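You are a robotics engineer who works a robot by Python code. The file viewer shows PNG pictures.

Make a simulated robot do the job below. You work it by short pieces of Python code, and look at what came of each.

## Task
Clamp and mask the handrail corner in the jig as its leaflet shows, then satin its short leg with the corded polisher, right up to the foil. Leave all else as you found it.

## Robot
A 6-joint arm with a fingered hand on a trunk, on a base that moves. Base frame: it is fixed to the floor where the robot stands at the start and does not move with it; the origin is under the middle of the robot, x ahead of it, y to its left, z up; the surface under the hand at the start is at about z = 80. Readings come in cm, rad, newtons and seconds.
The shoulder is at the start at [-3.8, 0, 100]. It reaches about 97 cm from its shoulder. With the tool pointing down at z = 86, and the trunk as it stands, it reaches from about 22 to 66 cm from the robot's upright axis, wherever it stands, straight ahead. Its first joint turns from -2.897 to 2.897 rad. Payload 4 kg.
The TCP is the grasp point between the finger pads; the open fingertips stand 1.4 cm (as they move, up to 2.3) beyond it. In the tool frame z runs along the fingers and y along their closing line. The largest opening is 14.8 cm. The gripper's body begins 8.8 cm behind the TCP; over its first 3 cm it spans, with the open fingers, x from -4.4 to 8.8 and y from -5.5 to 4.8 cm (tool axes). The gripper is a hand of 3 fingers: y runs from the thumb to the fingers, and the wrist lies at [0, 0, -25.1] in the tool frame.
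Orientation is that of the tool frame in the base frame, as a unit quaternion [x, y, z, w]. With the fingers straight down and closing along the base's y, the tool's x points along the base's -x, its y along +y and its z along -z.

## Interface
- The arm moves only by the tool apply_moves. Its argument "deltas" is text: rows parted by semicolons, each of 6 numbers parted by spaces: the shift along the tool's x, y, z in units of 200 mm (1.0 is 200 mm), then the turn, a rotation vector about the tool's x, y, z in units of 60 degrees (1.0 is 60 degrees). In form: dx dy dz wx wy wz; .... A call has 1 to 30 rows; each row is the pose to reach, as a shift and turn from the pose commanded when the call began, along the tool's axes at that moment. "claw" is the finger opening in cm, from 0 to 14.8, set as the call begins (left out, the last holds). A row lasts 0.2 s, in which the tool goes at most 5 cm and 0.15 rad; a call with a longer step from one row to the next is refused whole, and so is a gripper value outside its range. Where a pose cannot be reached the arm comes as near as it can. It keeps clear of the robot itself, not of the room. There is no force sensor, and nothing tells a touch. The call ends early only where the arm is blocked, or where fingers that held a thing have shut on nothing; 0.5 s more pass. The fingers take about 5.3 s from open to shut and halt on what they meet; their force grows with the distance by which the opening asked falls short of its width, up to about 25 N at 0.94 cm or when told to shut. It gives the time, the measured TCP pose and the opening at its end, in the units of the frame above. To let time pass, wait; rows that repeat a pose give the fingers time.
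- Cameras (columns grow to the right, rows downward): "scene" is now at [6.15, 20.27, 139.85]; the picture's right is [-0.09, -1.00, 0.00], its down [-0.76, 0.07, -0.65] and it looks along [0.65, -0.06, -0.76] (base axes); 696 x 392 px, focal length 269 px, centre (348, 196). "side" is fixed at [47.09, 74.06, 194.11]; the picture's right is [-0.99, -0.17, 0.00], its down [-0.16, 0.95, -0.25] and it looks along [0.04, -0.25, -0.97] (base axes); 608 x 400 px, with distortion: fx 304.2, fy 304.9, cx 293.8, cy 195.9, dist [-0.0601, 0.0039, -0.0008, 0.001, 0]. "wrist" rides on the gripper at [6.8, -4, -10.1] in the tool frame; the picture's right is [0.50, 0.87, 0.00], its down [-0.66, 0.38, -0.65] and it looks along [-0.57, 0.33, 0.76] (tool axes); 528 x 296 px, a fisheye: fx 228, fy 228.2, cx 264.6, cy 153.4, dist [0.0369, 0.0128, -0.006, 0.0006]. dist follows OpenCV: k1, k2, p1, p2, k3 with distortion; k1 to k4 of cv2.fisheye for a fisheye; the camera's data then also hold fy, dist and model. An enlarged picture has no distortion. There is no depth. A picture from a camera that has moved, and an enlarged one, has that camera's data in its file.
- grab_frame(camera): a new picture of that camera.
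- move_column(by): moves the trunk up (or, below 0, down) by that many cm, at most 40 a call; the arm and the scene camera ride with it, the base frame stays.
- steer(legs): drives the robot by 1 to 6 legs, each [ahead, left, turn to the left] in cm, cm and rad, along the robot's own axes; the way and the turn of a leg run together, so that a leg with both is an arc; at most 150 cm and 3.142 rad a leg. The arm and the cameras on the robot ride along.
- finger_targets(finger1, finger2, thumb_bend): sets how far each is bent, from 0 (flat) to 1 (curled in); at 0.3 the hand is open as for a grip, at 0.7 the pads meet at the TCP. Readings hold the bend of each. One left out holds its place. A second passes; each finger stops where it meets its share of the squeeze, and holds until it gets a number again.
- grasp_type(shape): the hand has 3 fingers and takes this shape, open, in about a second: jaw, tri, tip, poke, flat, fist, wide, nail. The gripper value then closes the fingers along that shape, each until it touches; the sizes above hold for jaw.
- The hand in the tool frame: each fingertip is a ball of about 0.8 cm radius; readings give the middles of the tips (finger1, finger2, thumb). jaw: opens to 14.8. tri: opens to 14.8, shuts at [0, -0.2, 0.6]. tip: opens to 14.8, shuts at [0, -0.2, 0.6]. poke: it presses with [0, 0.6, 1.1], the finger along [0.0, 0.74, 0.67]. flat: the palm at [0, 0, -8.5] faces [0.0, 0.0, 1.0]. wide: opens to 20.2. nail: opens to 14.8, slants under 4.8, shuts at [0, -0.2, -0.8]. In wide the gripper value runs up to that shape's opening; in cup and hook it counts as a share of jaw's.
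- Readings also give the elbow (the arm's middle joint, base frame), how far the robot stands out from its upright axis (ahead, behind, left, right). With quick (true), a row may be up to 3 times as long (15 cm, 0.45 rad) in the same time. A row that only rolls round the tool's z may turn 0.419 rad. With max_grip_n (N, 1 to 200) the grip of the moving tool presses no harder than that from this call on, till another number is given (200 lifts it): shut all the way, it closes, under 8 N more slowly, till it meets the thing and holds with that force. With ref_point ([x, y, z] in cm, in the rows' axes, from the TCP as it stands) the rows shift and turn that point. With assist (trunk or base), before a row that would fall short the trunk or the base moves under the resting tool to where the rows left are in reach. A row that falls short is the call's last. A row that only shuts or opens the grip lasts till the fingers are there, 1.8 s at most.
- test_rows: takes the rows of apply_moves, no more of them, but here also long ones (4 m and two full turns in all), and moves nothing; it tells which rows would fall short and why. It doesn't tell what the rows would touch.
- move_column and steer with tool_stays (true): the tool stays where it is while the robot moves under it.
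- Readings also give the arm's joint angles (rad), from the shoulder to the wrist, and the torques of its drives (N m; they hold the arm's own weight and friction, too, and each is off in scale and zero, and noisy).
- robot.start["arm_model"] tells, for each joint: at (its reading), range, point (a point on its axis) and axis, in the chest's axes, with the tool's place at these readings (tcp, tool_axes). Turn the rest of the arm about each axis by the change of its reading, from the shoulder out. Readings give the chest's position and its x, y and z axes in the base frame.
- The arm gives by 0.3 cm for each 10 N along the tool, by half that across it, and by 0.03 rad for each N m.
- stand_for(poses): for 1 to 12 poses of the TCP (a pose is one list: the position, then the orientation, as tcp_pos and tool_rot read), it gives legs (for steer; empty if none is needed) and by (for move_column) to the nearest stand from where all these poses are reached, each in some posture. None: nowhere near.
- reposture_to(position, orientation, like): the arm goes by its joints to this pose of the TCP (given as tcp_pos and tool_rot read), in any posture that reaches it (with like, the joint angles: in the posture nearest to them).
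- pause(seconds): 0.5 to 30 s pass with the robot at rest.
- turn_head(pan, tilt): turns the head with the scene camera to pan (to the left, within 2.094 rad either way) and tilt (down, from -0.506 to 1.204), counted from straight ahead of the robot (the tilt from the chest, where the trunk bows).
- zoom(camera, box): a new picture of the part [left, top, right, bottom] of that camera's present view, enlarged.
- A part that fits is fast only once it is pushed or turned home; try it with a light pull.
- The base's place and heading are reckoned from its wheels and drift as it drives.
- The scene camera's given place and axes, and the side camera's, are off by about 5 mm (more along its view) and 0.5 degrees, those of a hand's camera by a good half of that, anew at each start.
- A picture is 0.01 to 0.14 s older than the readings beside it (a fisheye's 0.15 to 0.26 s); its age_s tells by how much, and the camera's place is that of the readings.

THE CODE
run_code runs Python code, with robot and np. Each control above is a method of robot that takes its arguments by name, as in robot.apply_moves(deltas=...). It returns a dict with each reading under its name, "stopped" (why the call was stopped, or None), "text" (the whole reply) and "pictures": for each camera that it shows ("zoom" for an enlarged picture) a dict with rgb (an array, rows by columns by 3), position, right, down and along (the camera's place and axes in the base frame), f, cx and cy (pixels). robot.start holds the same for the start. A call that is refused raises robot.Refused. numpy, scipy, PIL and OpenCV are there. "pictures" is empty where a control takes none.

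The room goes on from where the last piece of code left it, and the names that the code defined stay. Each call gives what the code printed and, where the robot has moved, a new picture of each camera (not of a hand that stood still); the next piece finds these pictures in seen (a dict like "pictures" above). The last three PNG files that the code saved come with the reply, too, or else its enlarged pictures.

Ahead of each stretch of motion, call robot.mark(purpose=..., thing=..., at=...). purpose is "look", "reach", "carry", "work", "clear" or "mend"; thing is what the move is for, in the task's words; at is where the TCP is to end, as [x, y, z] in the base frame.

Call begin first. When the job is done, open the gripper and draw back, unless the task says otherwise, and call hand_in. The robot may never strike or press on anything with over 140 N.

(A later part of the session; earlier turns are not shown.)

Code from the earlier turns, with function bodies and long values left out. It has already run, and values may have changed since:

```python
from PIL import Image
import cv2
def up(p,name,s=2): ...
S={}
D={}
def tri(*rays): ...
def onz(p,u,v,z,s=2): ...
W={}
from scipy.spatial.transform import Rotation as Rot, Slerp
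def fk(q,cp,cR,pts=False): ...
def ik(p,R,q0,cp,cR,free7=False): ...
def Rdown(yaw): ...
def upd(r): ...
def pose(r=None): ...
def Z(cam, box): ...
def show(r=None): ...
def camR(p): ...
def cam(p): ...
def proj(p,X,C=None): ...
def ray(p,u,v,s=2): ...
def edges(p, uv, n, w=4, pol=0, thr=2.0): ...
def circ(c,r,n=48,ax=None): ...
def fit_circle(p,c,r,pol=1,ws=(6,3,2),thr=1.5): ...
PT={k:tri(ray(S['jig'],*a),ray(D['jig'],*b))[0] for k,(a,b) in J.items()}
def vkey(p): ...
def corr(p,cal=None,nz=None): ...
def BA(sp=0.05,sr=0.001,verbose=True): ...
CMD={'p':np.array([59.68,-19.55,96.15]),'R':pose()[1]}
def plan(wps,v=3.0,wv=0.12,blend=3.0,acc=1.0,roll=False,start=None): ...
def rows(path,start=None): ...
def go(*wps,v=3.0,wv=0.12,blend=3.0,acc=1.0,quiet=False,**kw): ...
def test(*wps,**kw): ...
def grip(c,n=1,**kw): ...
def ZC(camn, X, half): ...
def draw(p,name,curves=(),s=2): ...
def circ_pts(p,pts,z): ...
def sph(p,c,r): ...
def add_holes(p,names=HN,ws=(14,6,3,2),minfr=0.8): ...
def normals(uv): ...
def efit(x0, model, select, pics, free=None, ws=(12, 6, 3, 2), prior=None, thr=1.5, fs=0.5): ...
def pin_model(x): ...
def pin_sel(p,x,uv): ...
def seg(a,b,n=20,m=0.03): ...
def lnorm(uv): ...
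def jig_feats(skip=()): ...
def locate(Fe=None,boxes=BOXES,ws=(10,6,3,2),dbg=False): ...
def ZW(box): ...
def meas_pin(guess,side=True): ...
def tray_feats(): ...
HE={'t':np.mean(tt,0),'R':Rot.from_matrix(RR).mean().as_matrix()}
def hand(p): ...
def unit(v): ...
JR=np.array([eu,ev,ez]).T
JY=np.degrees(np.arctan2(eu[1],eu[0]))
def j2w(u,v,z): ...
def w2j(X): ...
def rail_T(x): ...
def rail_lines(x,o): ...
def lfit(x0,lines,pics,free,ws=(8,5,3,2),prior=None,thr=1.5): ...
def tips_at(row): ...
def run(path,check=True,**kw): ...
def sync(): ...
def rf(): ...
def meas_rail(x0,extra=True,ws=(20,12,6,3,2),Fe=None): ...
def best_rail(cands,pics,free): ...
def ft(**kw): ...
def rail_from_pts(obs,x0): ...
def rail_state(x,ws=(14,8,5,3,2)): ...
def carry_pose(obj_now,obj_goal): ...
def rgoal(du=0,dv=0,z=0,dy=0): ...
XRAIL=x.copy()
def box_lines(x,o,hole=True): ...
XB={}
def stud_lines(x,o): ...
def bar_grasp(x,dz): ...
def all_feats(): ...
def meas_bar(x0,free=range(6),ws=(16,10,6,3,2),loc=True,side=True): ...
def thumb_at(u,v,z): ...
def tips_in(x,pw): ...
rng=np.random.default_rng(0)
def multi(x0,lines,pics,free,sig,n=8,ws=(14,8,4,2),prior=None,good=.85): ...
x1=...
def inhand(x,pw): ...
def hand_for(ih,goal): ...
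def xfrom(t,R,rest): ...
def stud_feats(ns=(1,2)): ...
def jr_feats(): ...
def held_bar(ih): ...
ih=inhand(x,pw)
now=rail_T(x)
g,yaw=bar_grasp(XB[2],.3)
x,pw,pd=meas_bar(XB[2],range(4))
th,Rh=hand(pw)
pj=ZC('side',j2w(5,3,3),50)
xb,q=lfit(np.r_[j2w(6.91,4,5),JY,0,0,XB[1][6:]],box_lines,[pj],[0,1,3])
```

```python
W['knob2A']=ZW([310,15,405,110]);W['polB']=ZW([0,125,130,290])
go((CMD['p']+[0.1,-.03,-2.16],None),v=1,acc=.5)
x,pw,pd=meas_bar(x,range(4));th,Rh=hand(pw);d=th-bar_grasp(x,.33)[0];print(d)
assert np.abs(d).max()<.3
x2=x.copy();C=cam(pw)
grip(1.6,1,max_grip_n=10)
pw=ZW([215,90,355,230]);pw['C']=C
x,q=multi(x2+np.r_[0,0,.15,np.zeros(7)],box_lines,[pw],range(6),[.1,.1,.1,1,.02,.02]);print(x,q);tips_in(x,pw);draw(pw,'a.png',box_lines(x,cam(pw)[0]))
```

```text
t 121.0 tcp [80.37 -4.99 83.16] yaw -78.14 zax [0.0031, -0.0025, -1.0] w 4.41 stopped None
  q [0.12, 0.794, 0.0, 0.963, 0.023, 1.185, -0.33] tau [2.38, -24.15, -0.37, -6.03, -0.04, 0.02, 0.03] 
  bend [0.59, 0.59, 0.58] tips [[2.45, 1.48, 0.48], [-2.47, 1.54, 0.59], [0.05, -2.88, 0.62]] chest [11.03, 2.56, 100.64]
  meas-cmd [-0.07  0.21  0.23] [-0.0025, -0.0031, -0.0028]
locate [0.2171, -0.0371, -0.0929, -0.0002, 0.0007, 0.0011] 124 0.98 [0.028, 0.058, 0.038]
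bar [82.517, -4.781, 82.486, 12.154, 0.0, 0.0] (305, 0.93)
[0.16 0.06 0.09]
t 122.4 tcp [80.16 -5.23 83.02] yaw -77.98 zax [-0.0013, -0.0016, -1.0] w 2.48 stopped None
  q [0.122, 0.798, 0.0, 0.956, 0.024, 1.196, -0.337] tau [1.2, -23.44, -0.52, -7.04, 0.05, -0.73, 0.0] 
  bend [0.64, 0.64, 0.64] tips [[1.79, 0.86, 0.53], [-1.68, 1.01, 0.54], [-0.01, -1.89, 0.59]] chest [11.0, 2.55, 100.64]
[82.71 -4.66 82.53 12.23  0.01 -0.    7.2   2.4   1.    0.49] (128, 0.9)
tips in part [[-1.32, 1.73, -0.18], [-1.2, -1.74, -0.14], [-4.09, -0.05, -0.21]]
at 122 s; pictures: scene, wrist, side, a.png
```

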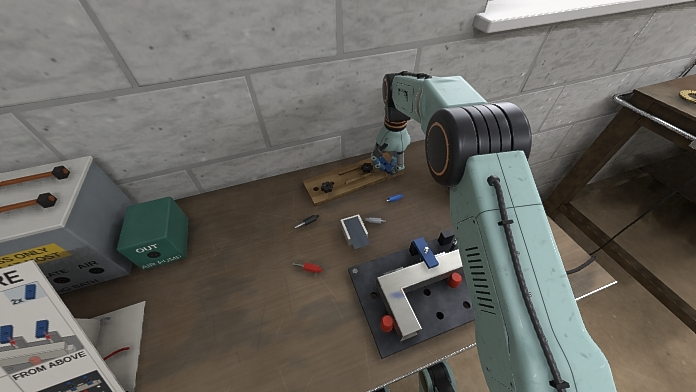

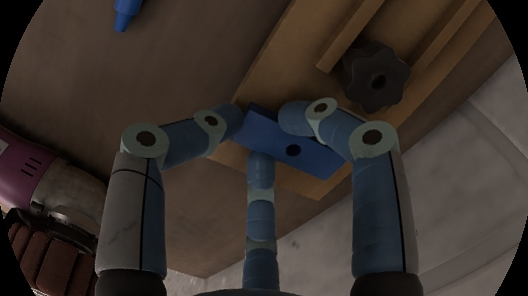

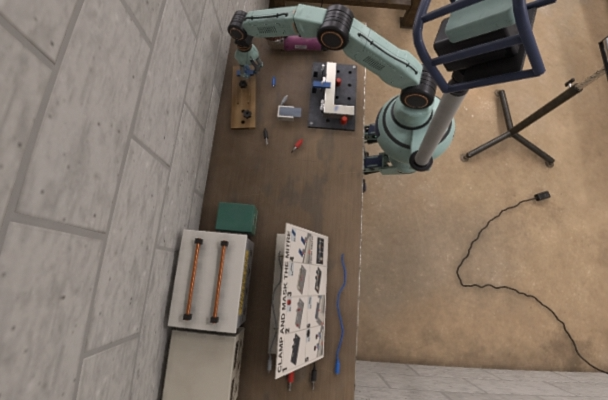

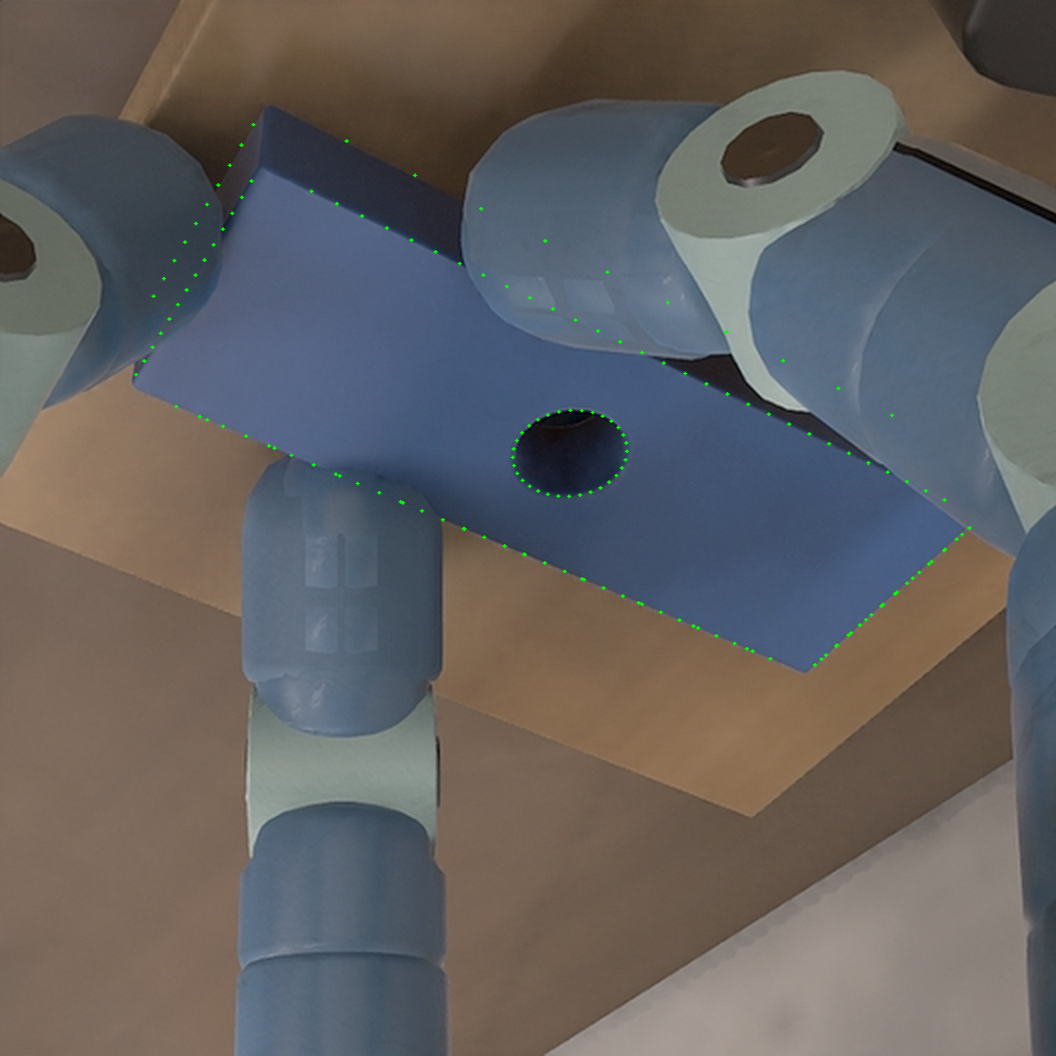

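```python
ih=inhand(x,pw)
robot.mark(purpose="carry", thing="second clamp bar", at=hand_for(ih,(j2w(6.91,-4,5),JR))[0].tolist())
go((CMD['p']+[0,0,1.5],None),v=.7,acc=.4)
pw=ZW([215,90,355,230]);th,Rh=hand(pw)
x,q=multi(xfrom(th+Rh@ih[0],Rh@ih[1],XB[1][6:]),box_lines,[pw],range(6),[.1,.1,.1,1,.03,.03]);print(x,q);tips_in(x,pw);draw(pw,'a.png',box_lines(x,cam(pw)[0]),s=1)
```

```text
t 123.5 tcp [80.39 -5.18 84.33] yaw -77.98 zax [0.0, 0.0, -1.0] w 2.48 stopped None
  q [0.122, 0.785, 0.0, 0.939, 0.024, 1.223, -0.337] tau [1.37, -26.3, -0.35, -7.8, 0.08, 0.05, 0.12] 
  bend [0.64, 0.64, 0.64] tips [[1.79, 0.86, 0.53], [-1.68, 1.01, 0.54], [-0.06, -1.6, 0.48]] chest [11.05, 2.55, 100.64]
  meas-cmd [-0.05  0.02 -0.1 ] [0.0, 0.0, -0.0]
[82.33 -4.17 84.33 15.8   0.08  0.03  7.2   2.4   1.    0.49] (90, 0.88)
tips in part [[-1.17, 1.42, -0.6], [-1.25, -2.05, -0.35], [-3.75, -0.26, -0.49]]
at 124 s; pictures: scene, wrist, side, a.png
```

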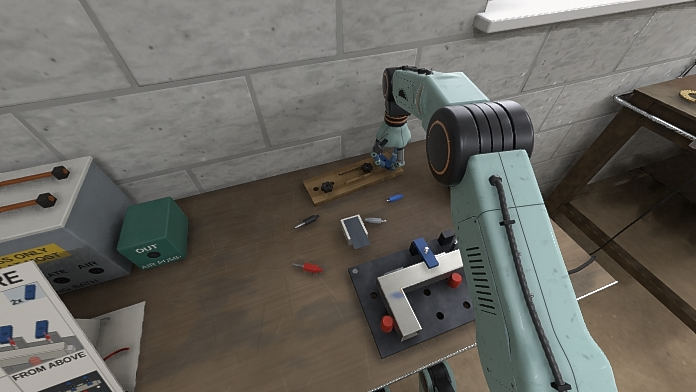

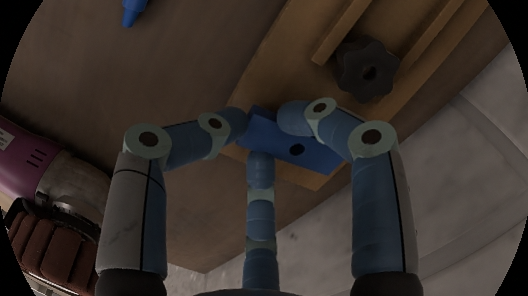

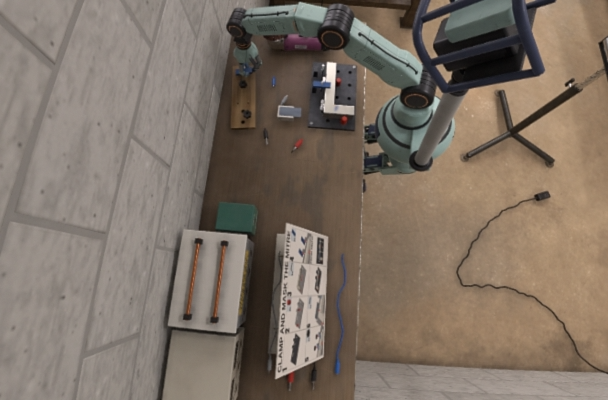

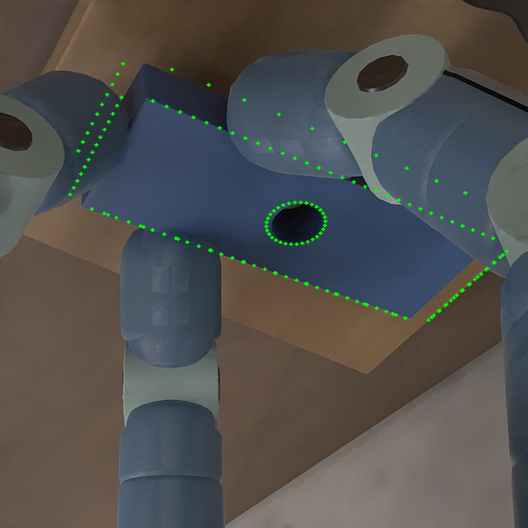

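```python
x1=rail_from_pts([(pw,[-3.6,1.2,0],(284,190)),(pw,[-3.6,-1.2,0],(164,406)),(pw,[3.6,-1.2,0],(822,638)),(pw,[0,0,0],(592,445)),(pw,[-3.6,1.2,-1],(287,125))],x)
x,q=lfit(x1,box_lines,[pw],range(6));print(x1,x,q);tips_in(x,pw);draw(pw,'a.png',box_lines(x,cam(pw)[0]),s=1);draw(ZC('scene',x[:3],58),'b.png')
```

```text
[ 0.9  0.5  0.4 -0.3  0.3  0.2 -0.6  0.1 -1.1 -0.5]
[82.84 -4.53 83.57 14.39  0.01  0.06  7.2   2.4   1.    0.49] [82.75 -4.42 83.8  13.24  0.01  0.1   7.2   2.4   1.    0.49] (108, 0.82)
tips in part [[-1.6, 1.74, -0.1], [-1.52, -1.73, -0.06], [-4.09, -0.06, -0.27]]
at 124 s; pictures: a.png, b.png
```

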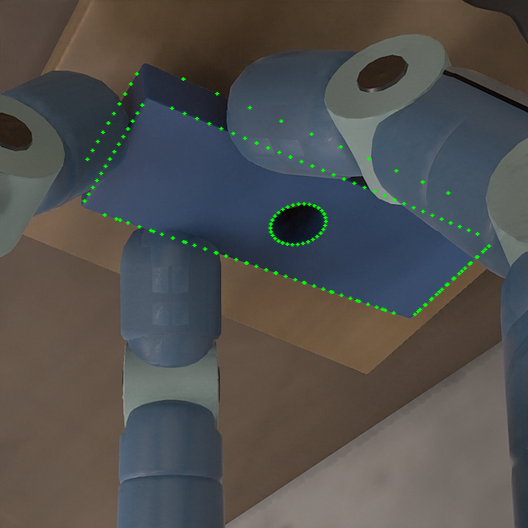

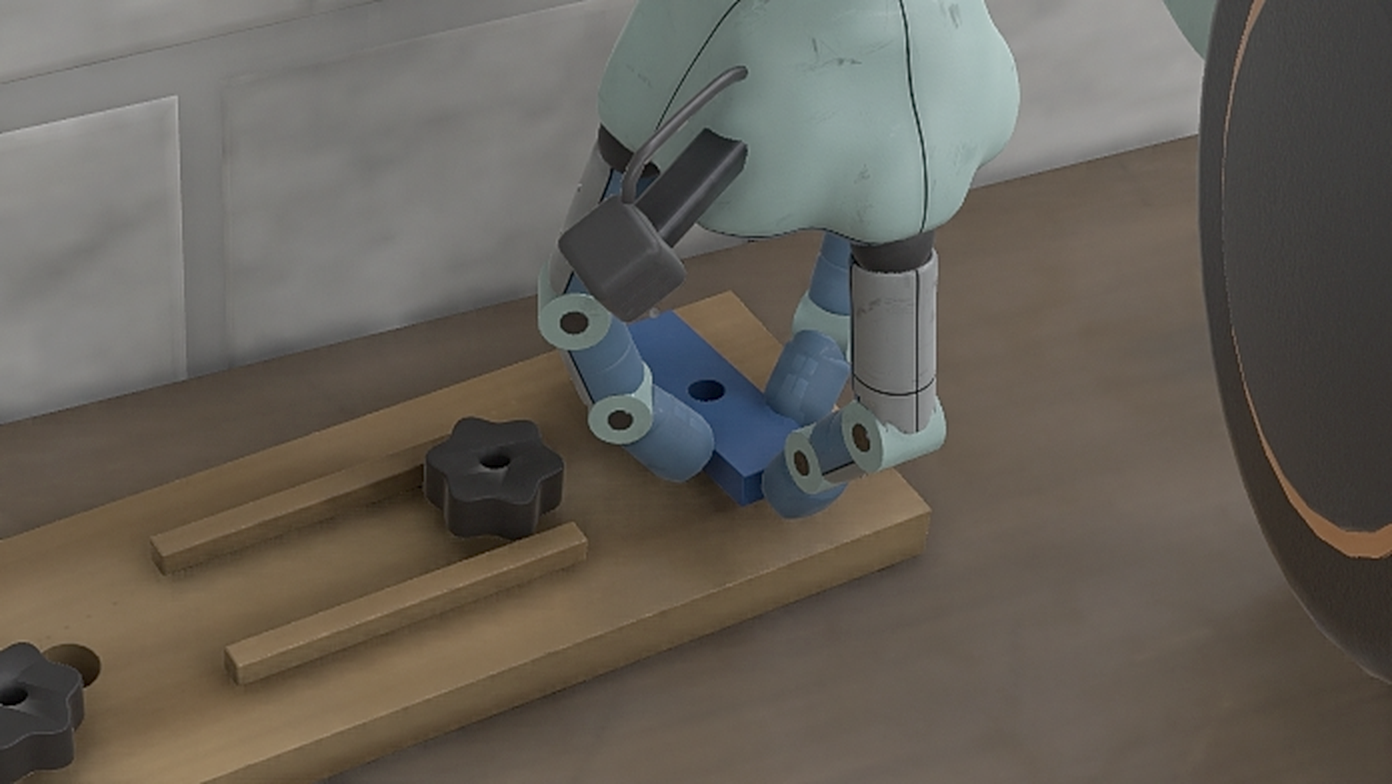

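```python
ih=inhand(x,pw)
go(([74,-10.5,85],-80),([58,-10.5,85.5],-84),v=2.5,acc=.7,blend=4)
pw=ZW([215,90,355,230]);th,Rh=hand(pw)
x,q=multi(xfrom(th+Rh@ih[0],Rh@ih[1],XB[1][6:]),box_lines,[pw],range(6),[.1,.1,.1,1,.03,.03]);print(x,q);tips_in(x,pw);draw(pw,'a.png',box_lines(x,cam(pw)[0]),s=1)
```

```text
t 126.6 tcp [ 58.04 -10.45  85.38] yaw -83.68 zax [0.0027, 0.003, -1.0] w 2.35 stopped None
  q [0.309, 0.241, 0.0, 1.937, 0.091, 0.777, -0.476] tau [1.87, -16.11, -0.44, -6.6, 0.01, 0.03, 0.18] 
  bend [0.63, 0.64, 0.64] tips [[1.82, 0.98, 0.48], [-1.74, 1.12, 0.6], [-0.06, -1.6, 0.48]] chest [11.04, 2.55, 100.64]
  meas-cmd [ 0.04  0.05 -0.12] [0.003, -0.0027, 0.0056]
[ 60.49 -10.02  84.77   6.86   0.01   0.11   7.2    2.4    1.     0.49] (118, 0.71)
tips in part [[-1.6, 1.77, -0.01], [-1.48, -1.79, -0.1], [-4.18, -0.09, -0.29]]
at 127 s; pictures: scene, wrist, side, a.png
```

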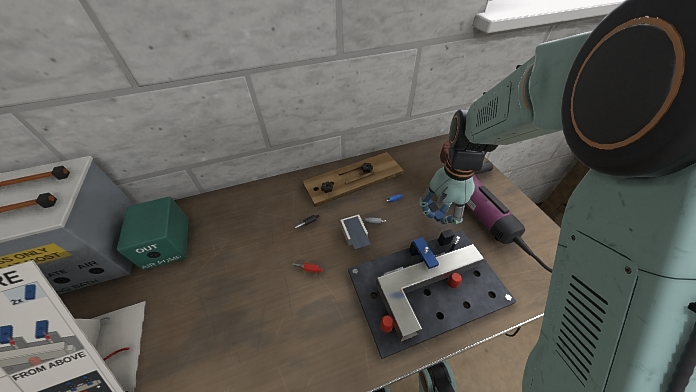

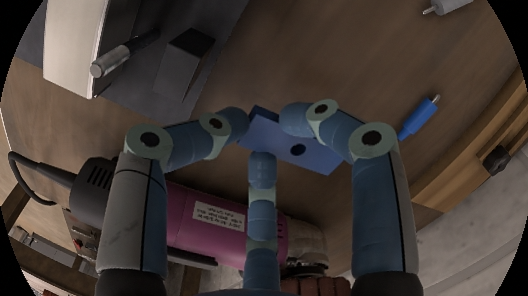

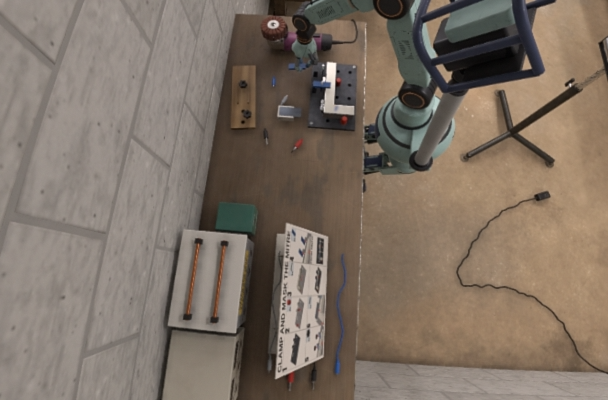

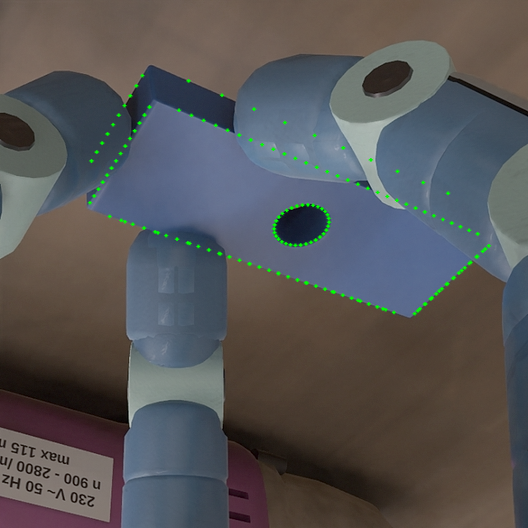

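```python
ih=inhand(x,pw);locate(all_feats());W['polC']=ZW([50,130,230,296]);W['polD']=ZW([180,170,370,296])
go((CMD['p']+[-.5,0,5],None),hand_for(ih,(j2w(6.91,-4,9.2),JR)),hand_for(ih,(j2w(6.91,-4,7.75),JR)),v=1.8,wv=.06,acc=.7,blend=2)
x,pw,pd=held_bar(ih);ih=inhand(x,pw);now=rail_T(x);tips_in(x,pw)
draw(pw,'a.png',box_lines(x,cam(pw)[0])+[circ(PT['stud2'],.3,12)],s=1);draw(pd,'b.png',box_lines(x,cam(pd)[0]));draw(W['polD'],'c.png')
```

```text
locate [0.2647, -0.1539, -0.166, 0.0001, -0.0017, -0.0006] 193 0.98 [0.023, 0.043, 0.014]
t 129.7 tcp [ 47.02 -10.31  89.48] yaw -85.03 zax [0.1101, 0.0019, -0.9939] w 2.44 stopped None
  q [0.449, -0.105, 0.0, 2.321, 0.22, 0.658, -0.689] tau [2.1, -9.96, -0.35, -6.17, 0.19, -0.17, 0.08] 
  bend [0.64, 0.64, 0.64] tips [[1.82, 0.98, 0.48], [-1.74, 1.12, 0.6], [-0.06, -1.6, 0.48]] chest [11.05, 2.55, 100.64]
  meas-cmd [ 0.06 -0.05  0.11] [-0.0045, 0.0015, 0.0033]
locate [0.0633, -0.1696, 0.1534, -0.0006, 0.0031, 0.0004] 428 0.99 [0.035, 0.032, 0.011]
bar [6.857, -4.012, 7.681] 0.28 [-0.001, 0.003] (247, 0.77)
tips in part [[-1.6, 1.8, 0.01], [-1.49, -1.76, -0.07], [-4.19, -0.06, -0.26]]
at 130 s; pictures: scene, wrist, side, a.png, b.png, c.png
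```

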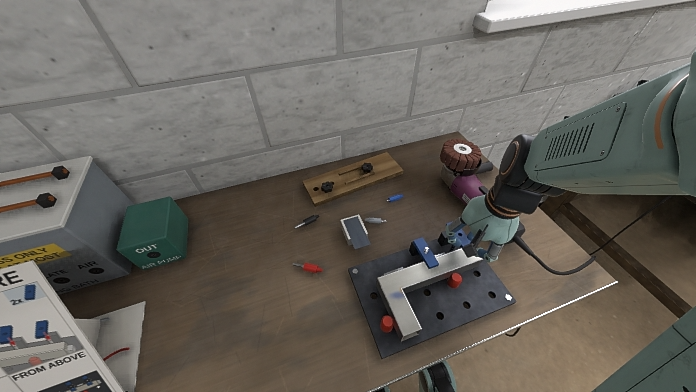

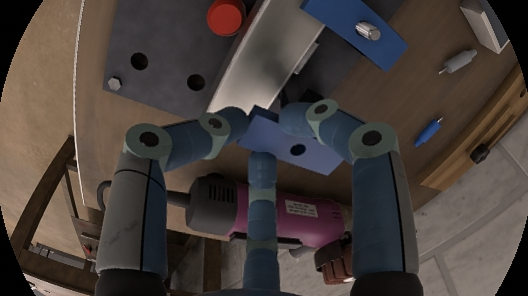

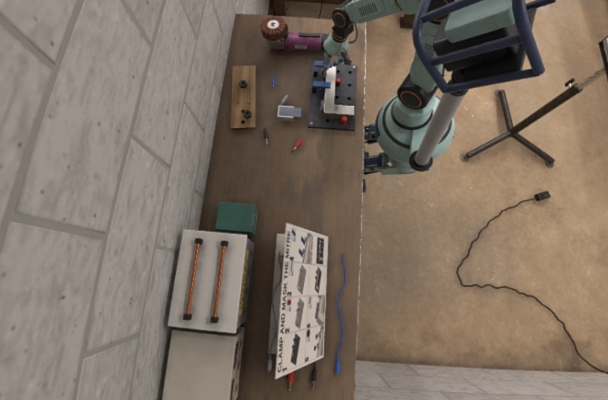

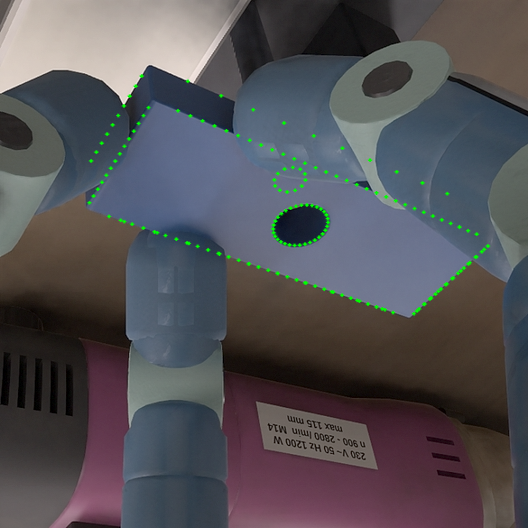

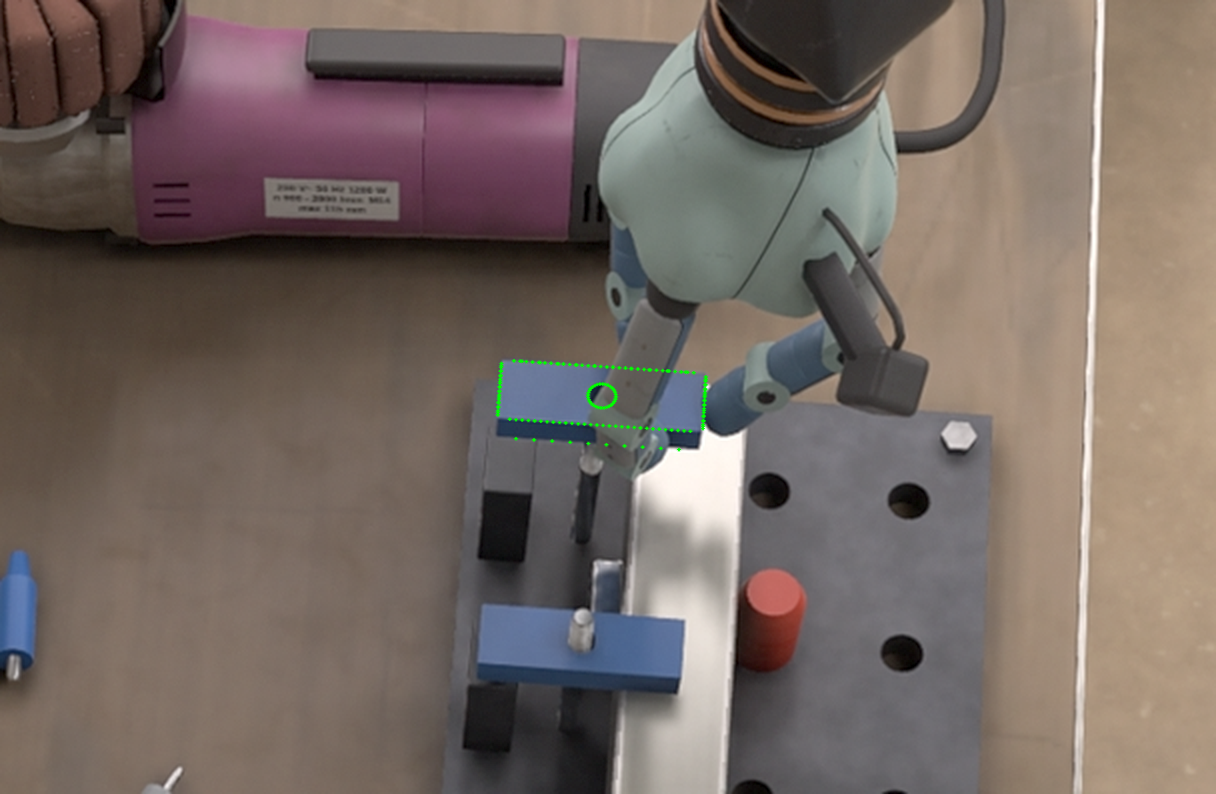

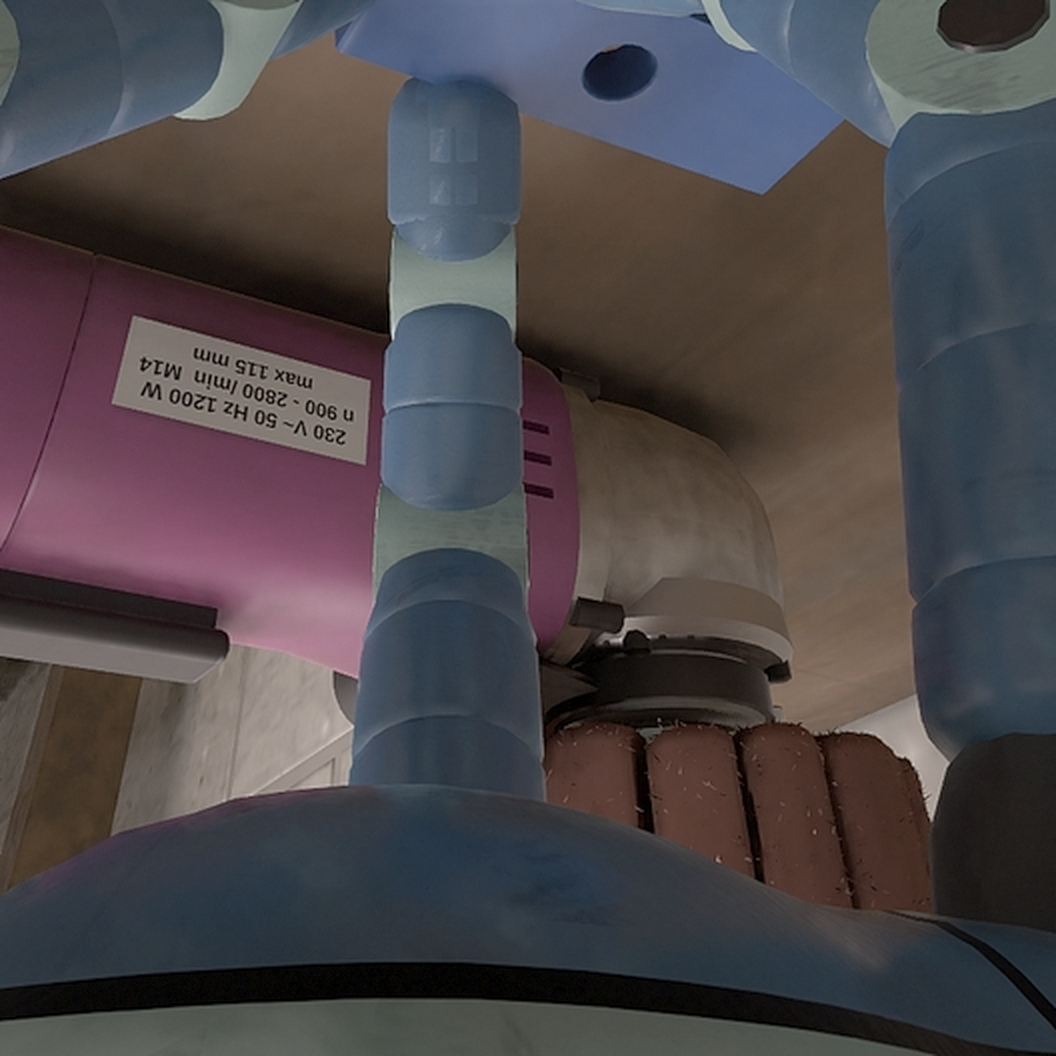

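```python
W['polE']=ZW([170,150,370,296]);W['sock']=ZW([50,190,150,290])
go(carry_pose(now,(j2w(6.91,-4,7.5),JR)),carry_pose(now,(j2w(6.91,-4,5.05),JR)),v=.45,wv=.04,acc=.3,blend=.1)
x,pw,pd=held_bar(ih);tips_in(x,pw)
def ortho(p,c,half,res=100,R=None):
    R=np.eye(3) if R is None else R;n=int(2*half*res);a=(np.arange(n)+.5)/res-half;Yg,Xg=np.meshgrid(-a,-a)
    uv=proj(p,np.array(c)+np.c_[Xg.ravel(),Yg.ravel(),0*Xg.ravel()]@R.T)-.5
    return cv2.remap(p['rgb'],uv[:,0].reshape(n,n).astype('f'),uv[:,1].reshape(n,n).astype('f'),cv2.INTER_CUBIC)
im=np.hstack([ortho(W['pinA'],PT['knob1'],2.5),ortho(W['knob2A'],PT['knob2']-[0,0,.1],2.5)]);Image.fromarray((255*(im/255)**.6).astype('uint8')).save('a.png')
draw(pw,'b.png',box_lines(x,cam(pw)[0]),s=1);draw(W['sock'],'c.png')
```

```text
t 131.5 tcp [ 47.04 -10.21  86.79] yaw -85.54 zax [0.1126, 0.01, -0.9936] w 2.45 stopped None
  q [0.443, -0.045, 0.0, 2.347, 0.258, 0.576, -0.717] tau [1.44, -10.44, -0.4, -5.71, 0.06, 0.02, 0.15] 
  bend [0.64, 0.64, 0.64] tips [[1.82, 0.98, 0.48], [-1.68, 1.01, 0.6], [-0.06, -1.6, 0.48]] chest [11.04, 2.55, 100.64]
  meas-cmd [0.03 0.02 0.06] [0.0037, 0.0015, 0.0002]
locate [0.1252, -0.0466, 0.0306, -0.0015, 0.0012, 0.0003] 433 0.99 [0.026, 0.026, 0.01]
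bar [6.993, -4.036, 5.117] -0.62 [0.008, -0.003] (242, 0.7)
tips in part [[-1.59, 1.79, -0.01], [-1.56, -1.71, -0.1], [-4.16, -0.08, -0.28]]
at 131 s; pictures: scene, wrist, side, a.png, b.png, c.png
```

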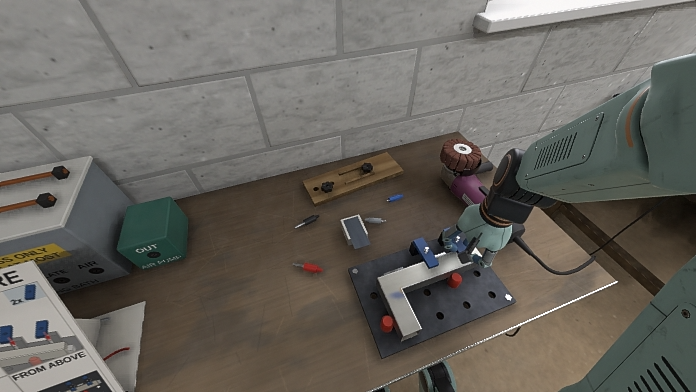

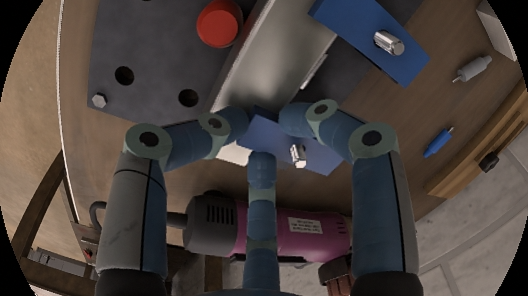

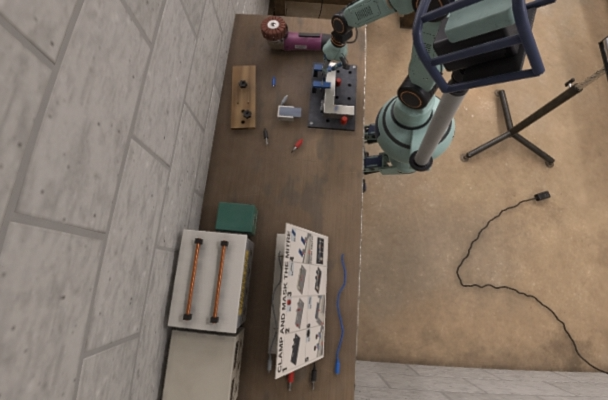

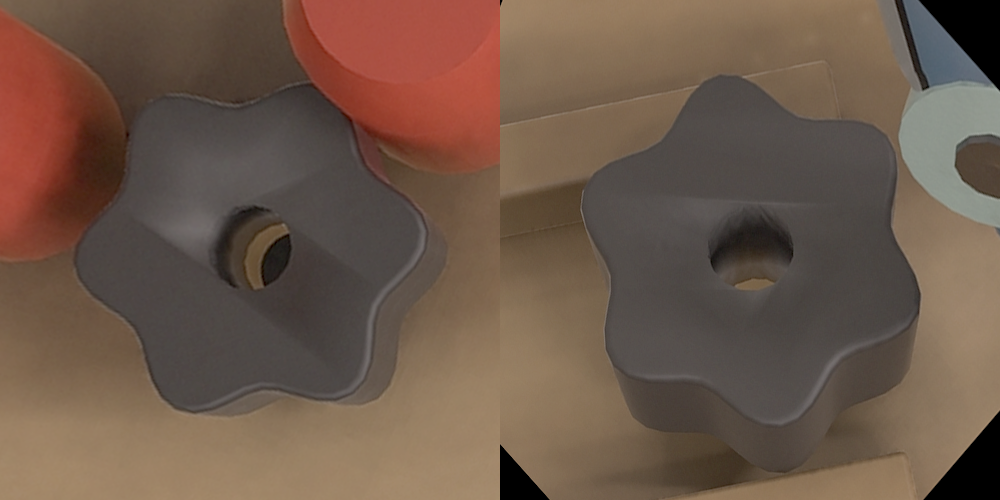

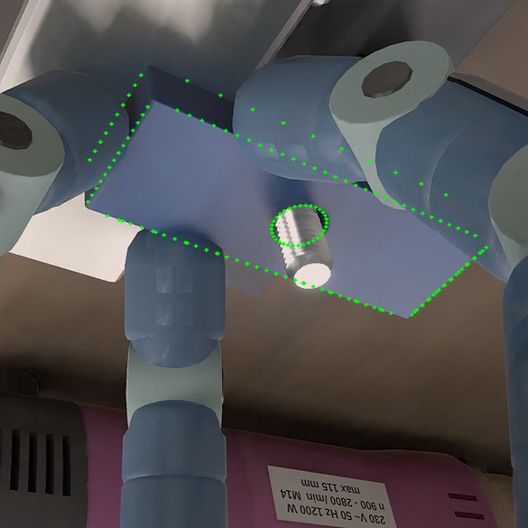

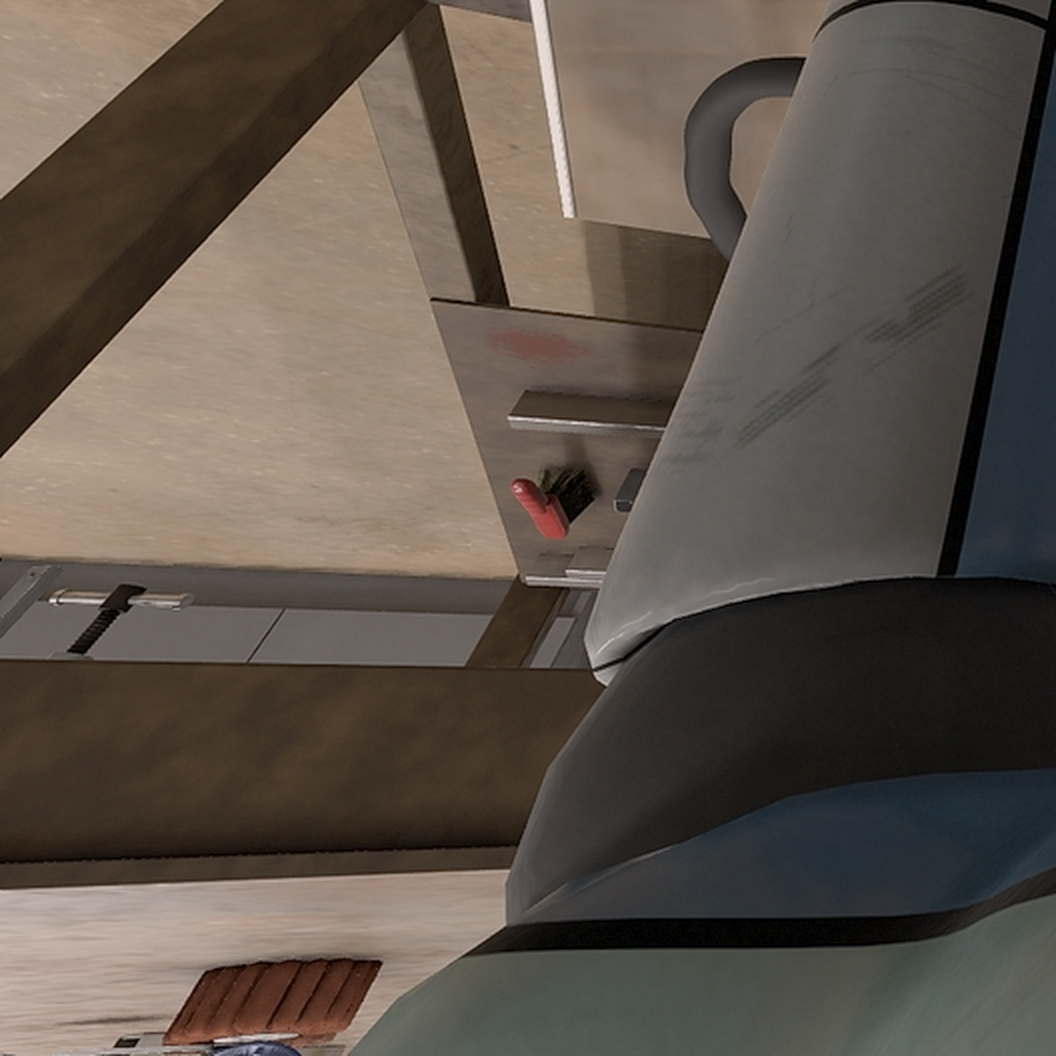

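```python
def knob_model(x):
    t,R=rail_T(x);a=np.arange(120)*2*np.pi/120;r=x[6]+x[7]*np.cos(6*a)+x[10]*np.cos(12*a);P=np.c_[r*np.cos(a),r*np.sin(a),0*a]
    return t+np.r_[P,P-[0,0,x[8]],circ([0,0,0],x[9],40)]@R.T
def knob_sel(p,x,uv):
    n=np.r_[normals(uv[:120]),normals(uv[120:240]),normals(uv[240:])];d=uv[120:240]-uv[:120];d/=np.linalg.norm(d,axis=1)[:,None]
    f=(n[:120]*d).sum(1);top=np.where(f<-.15)[0];poly=uv[:120].astype('f')
    bot=np.array([120+i for i in np.where(f>.3)[0] if cv2.pointPolygonTest(poly,tuple(map(float,uv[120+i])),True)<-3],int)
    return [(top,n[top],0),(bot,n[bot],0),(np.arange(240,280),n[240:],0)]
def kfit(x0,pics,free,sig=(.1,.1,.1,4),n=4):
    best=None
    for k in range(n):
        c=np.array(x0,float)
        if k: c[:4]+=rng.normal(size=4)*sig*np.isin(range(4),list(free))
        x,sd,q=efit(c,knob_model,knob_sel,pics,free,ws=(16,10,5,3,2),prior=lambda z:z[4:6]/.05,thr=1.0)
        if best is None or q[0]*q[1]>best[1][0]*best[1][1]: best=(x,q)
    return best
XK={}
XK[1],q=kfit([*PT['knob1'],34,0,0,1.6,.16,1.15,.42,0],[W['pinA'],W['pinB2'],S['tray1'],D['tray']],[0,1,2,3,6,7,8,9,10]);print(np.round(XK[1],3).tolist(),q)
XK[2],q=kfit([*PT['knob2'],8,0,0,*XK[1][6:]],[W['knob2A'],S['tray1'],D['tray']],[0,1,2,3,6,7,8,9,10]);print(np.round(XK[2],3).tolist(),q)
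robot.mark(purpose="clear", thing="second clamp bar", at=(CMD['p']+[0,0,6]).tolist())
grip(4.4)
g=XK[1][:3]+[0,0,.05]
robot.mark(purpose="reach", thing="first star knob", at=g.tolist())
go((CMD['p']+[0,0,6],None),(g+[0,0,7],34),(g+[0,0,2.2],34),v=3,wv=.14,blend=2.5)
locate(all_feats());pw=ZW([205,60,325,180]);pd=ZC('side',g,50)
x,q=kfit(XK[1],[pw,pd],range(4));th,Rh=hand(pw);print(x,q,th-x[:3])
draw(pw,'a.png',[knob_model(x)])
pj=ZC('side',j2w(5,3,3),50);xb,q=lfit(np.r_[j2w(6.91,-4,5),JY,0,0,XB[1][6:]],box_lines,[pj],[0,1,3]);print(w2j(xb[:3]),xb[3]-JY,q);draw(pj,'b.png',rail_lines(XRAIL,cam(pj)[0]),s=1)
```

```text
[77.007, 15.135, 83.472, 34.992, 0.0, 0.0, 1.63, 0.168, 1.171, 0.386, 0.001] (540, 0.63)
[81.756, 1.464, 83.531, 9.948, 0.0, 0.0, 1.602, 0.177, 1.267, 0.393, 0.003] (429, 0.74)
t 132.8 tcp [ 47.06 -10.22  86.67] yaw -85.54 zax [0.1126, 0.01, -0.9936] w 5.09 stopped None
  q [0.443, -0.044, 0.0, 2.349, 0.26, 0.572, -0.719] tau [2.31, -10.72, -0.47, -5.55, 0.19, -0.01, 0.06] 
  bend [0.58, 0.58, 0.54] tips [[2.64, 1.53, 0.63], [-2.59, 1.56, 0.62], [0.04, -3.76, 0.69]] chest [11.05, 2.54, 100.64]
t 137.6 tcp [76.9  15.23 85.68] yaw 34.08 zax [-0.0063, 0.0002, -1.0] w 4.42 stopped None
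  q [-0.206, 0.684, 0.0, 1.105, -0.042, 1.164, -1.944] tau [-0.27, -24.98, -0.62, -7.01, 0.03, -0.06, 0.16] 
  bend [0.58, 0.58, 0.58] tips [[2.64, 1.53, 0.63], [-2.59, 1.56, 0.62], [-0.04, -3.03, 0.56]] chest [11.05, 2.55, 100.64]
  meas-cmd [-0.11  0.1  -0.04] [0.0002, 0.0063, 0.0014]
locate [0.0985, 0.1944, 0.1759, 0.0033, 0.0003, -0.0043] 155 0.95 [0.043, 0.072, 0.056]
[76.92 15.17 83.49 37.24  0.    0.    1.63  0.17  1.17  0.39  0.  ] (279, 0.54) [0.01 0.15 2.35]
[ 6.99 -4.01  5.  ] -0.43895311995670294 (160, 0.92)
at 138 s; pictures: scene, wrist, side, a.png, b.png
```

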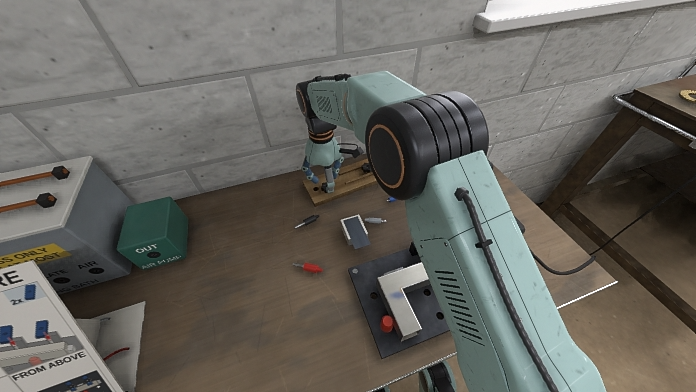

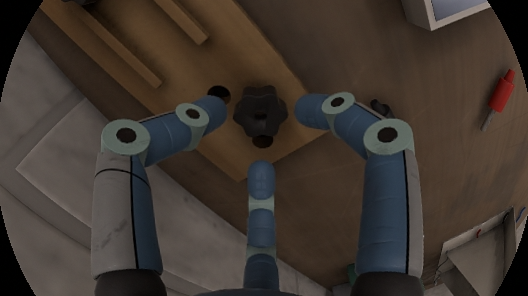

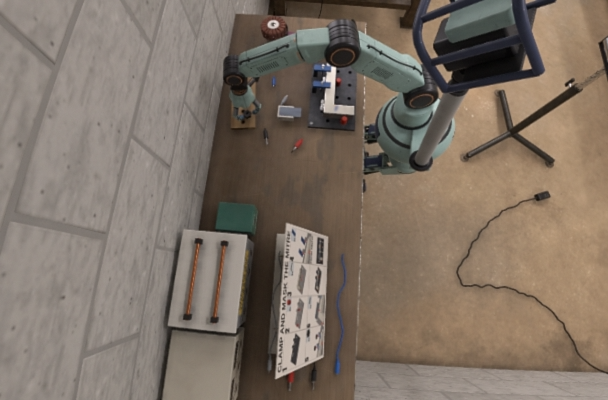

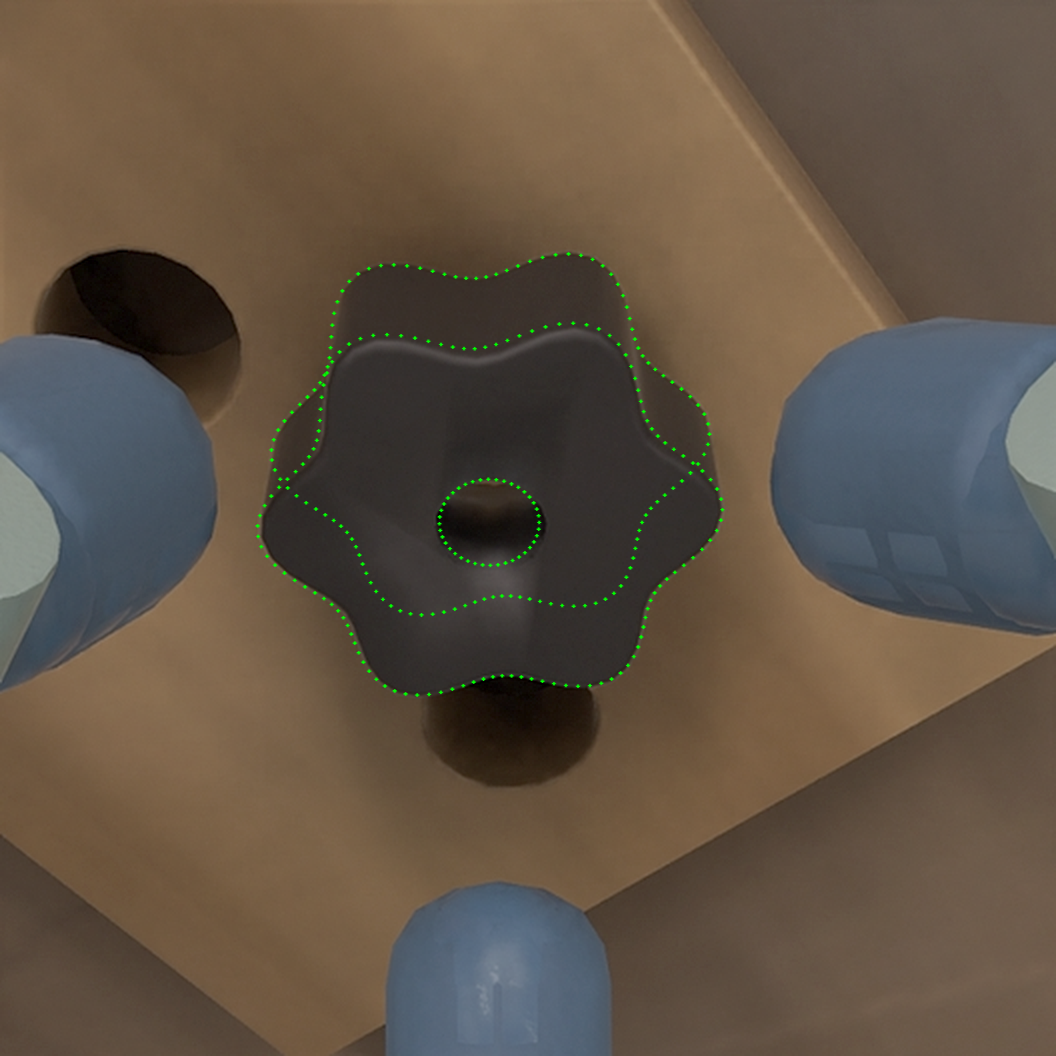

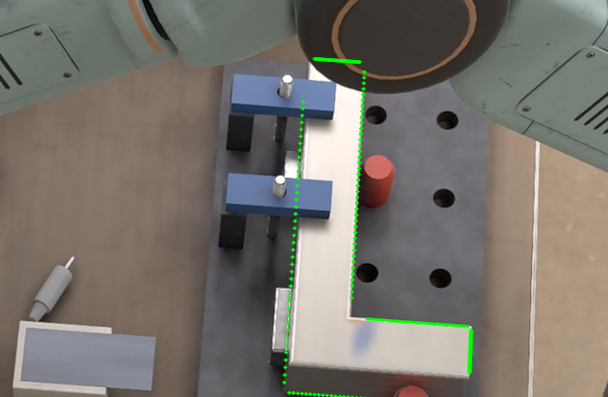

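```python
go((CMD['p']+x[:3]-th,x[3]),v=1,acc=.5,quiet=True)
locate(all_feats());pw=ZW([205,70,325,190]);x,q=kfit(x,[pw],range(4));th,Rh=hand(pw);print(x,q,th-x[:3]);assert np.abs(th-x[:3]).max()<.35
grip(0,1,max_grip_n=15)
def knob_in_hand(dims):
    pw=ZW([210,80,320,190]);th,Rh=hand(pw);yaw=np.degrees(np.arctan2(Rh[1,1],Rh[0,1]))-90
    x,q=kfit([*th,yaw,0,0,*dims],[pw],range(6));print('knob in hand',Rh.T@(x[:3]-th),x[3]-yaw,x[4:6],q);return x,pw
x,pw=knob_in_hand(XK[1][6:]);ih=inhand(x,pw)
tg=j2w(6.91,4,6.4+2+.4)-Rdown(62)@ih[0]
robot.mark(purpose="carry", thing="first star knob", at=(tg-[0,0,.6]).tolist())
go((CMD['p']+[0,0,6.5],None),(tg+[0,0,2],62),(tg,62),v=2.8,blend=3)
def bar_feats():
    o=CMD['p']+CMD['R']@HE['t'];return [('l',X,0) for xb in XBJ for X in box_lines(xb,o,False)[:4]]
XBJ=[np.r_[j2w(6.82,3.96,5),JY-.2,0,0,XB[1][6:]],np.r_[j2w(6.99,-4.01,5),JY-.4,0,0,XB[1][6:]]]
def held_knob(dims,free=range(6),yaw0=0):
    locate(jr_feats());pw=ZW([210,80,320,190]);th,Rh=hand(pw);yaw=np.degrees(np.arctan2(Rh[1,1],Rh[0,1]))-90;pd=ZC('side',th,50)
    x,q=kfit([*th,yaw+yaw0,0,0,*dims],[pw,pd],free,n=3);print('knob',np.round(w2j(x[:3]),3).tolist(),'rel yaw %.1f'%(x[3]-yaw),np.round(x[4:10],3).tolist(),q,'hand',w2j(th));return x,pw,pd
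x,pw,pd=held_knob(XK[1][6:],range(10))
draw(pw,'a.png',[knob_model(x)]);draw(pd,'b.png',[knob_model(x)[::4]]);draw(ZC('scene',x[:3],58),'c.png')
```

```text
locate [-0.0391, 0.1467, 0.1595, 0.0028, 0.0012, -0.0032] 132 0.82 [0.039, 0.066, 0.056]
[76.89 15.08 83.57 37.37  0.    0.    1.63  0.17  1.17  0.39  0.  ] (140, 0.52) [ 0.01 -0.01 -0.07]
t 140.4 tcp [77.12 14.97 83.33] yaw 37.09 zax [0.0025, -0.0013, -1.0] w 2.79 stopped None
  q [-0.204, 0.702, 0.0, 1.141, -0.045, 1.103, -1.997] tau [-0.62, -24.75, -0.55, -7.13, 0.05, -0.01, 0.12] 
  bend [0.64, 0.63, 0.63] tips [[1.6, 0.94, 0.51], [-1.91, 1.13, 0.53], [-0.04, -1.94, 0.43]] chest [11.05, 2.55, 100.64]
knob in hand [-0.07 -0.05 -0.36] -0.22464791180240695 [ 0.01 -0.01] (124, 0.61)
t 144.4 tcp [48.83 -2.08 89.69] yaw 61.85 zax [-0.0007, -0.0027, -1.0] w 2.8 stopped None
  q [0.145, -0.075, 0.0, 2.246, 0.035, 0.777, -2.817] tau [0.71, -10.36, -0.49, -6.15, -0.05, -0.03, 0.18] 
  bend [0.64, 0.63, 0.63] tips [[1.6, 0.94, 0.51], [-1.91, 1.13, 0.53], [-0.04, -1.94, 0.43]] chest [11.05, 2.55, 100.64]
  meas-cmd [ 0.04 -0.03  0.  ] [-0.0027, 0.0007, -0.0026]
locate [-0.1055, 0.1834, 0.1156, 0.003, 0.0021, -0.0004] 539 0.96 [0.027, 0.027, 0.022]
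knob [6.894, 4.139, 8.877] rel yaw 0.4 [0.014, 0.022, 1.59, 0.177, 1.361, 0.422] (263, 0.6) hand [6.82 4.05 8.49]
at 144 s; pictures: scene, wrist, side, a.png, b.png, c.png
```

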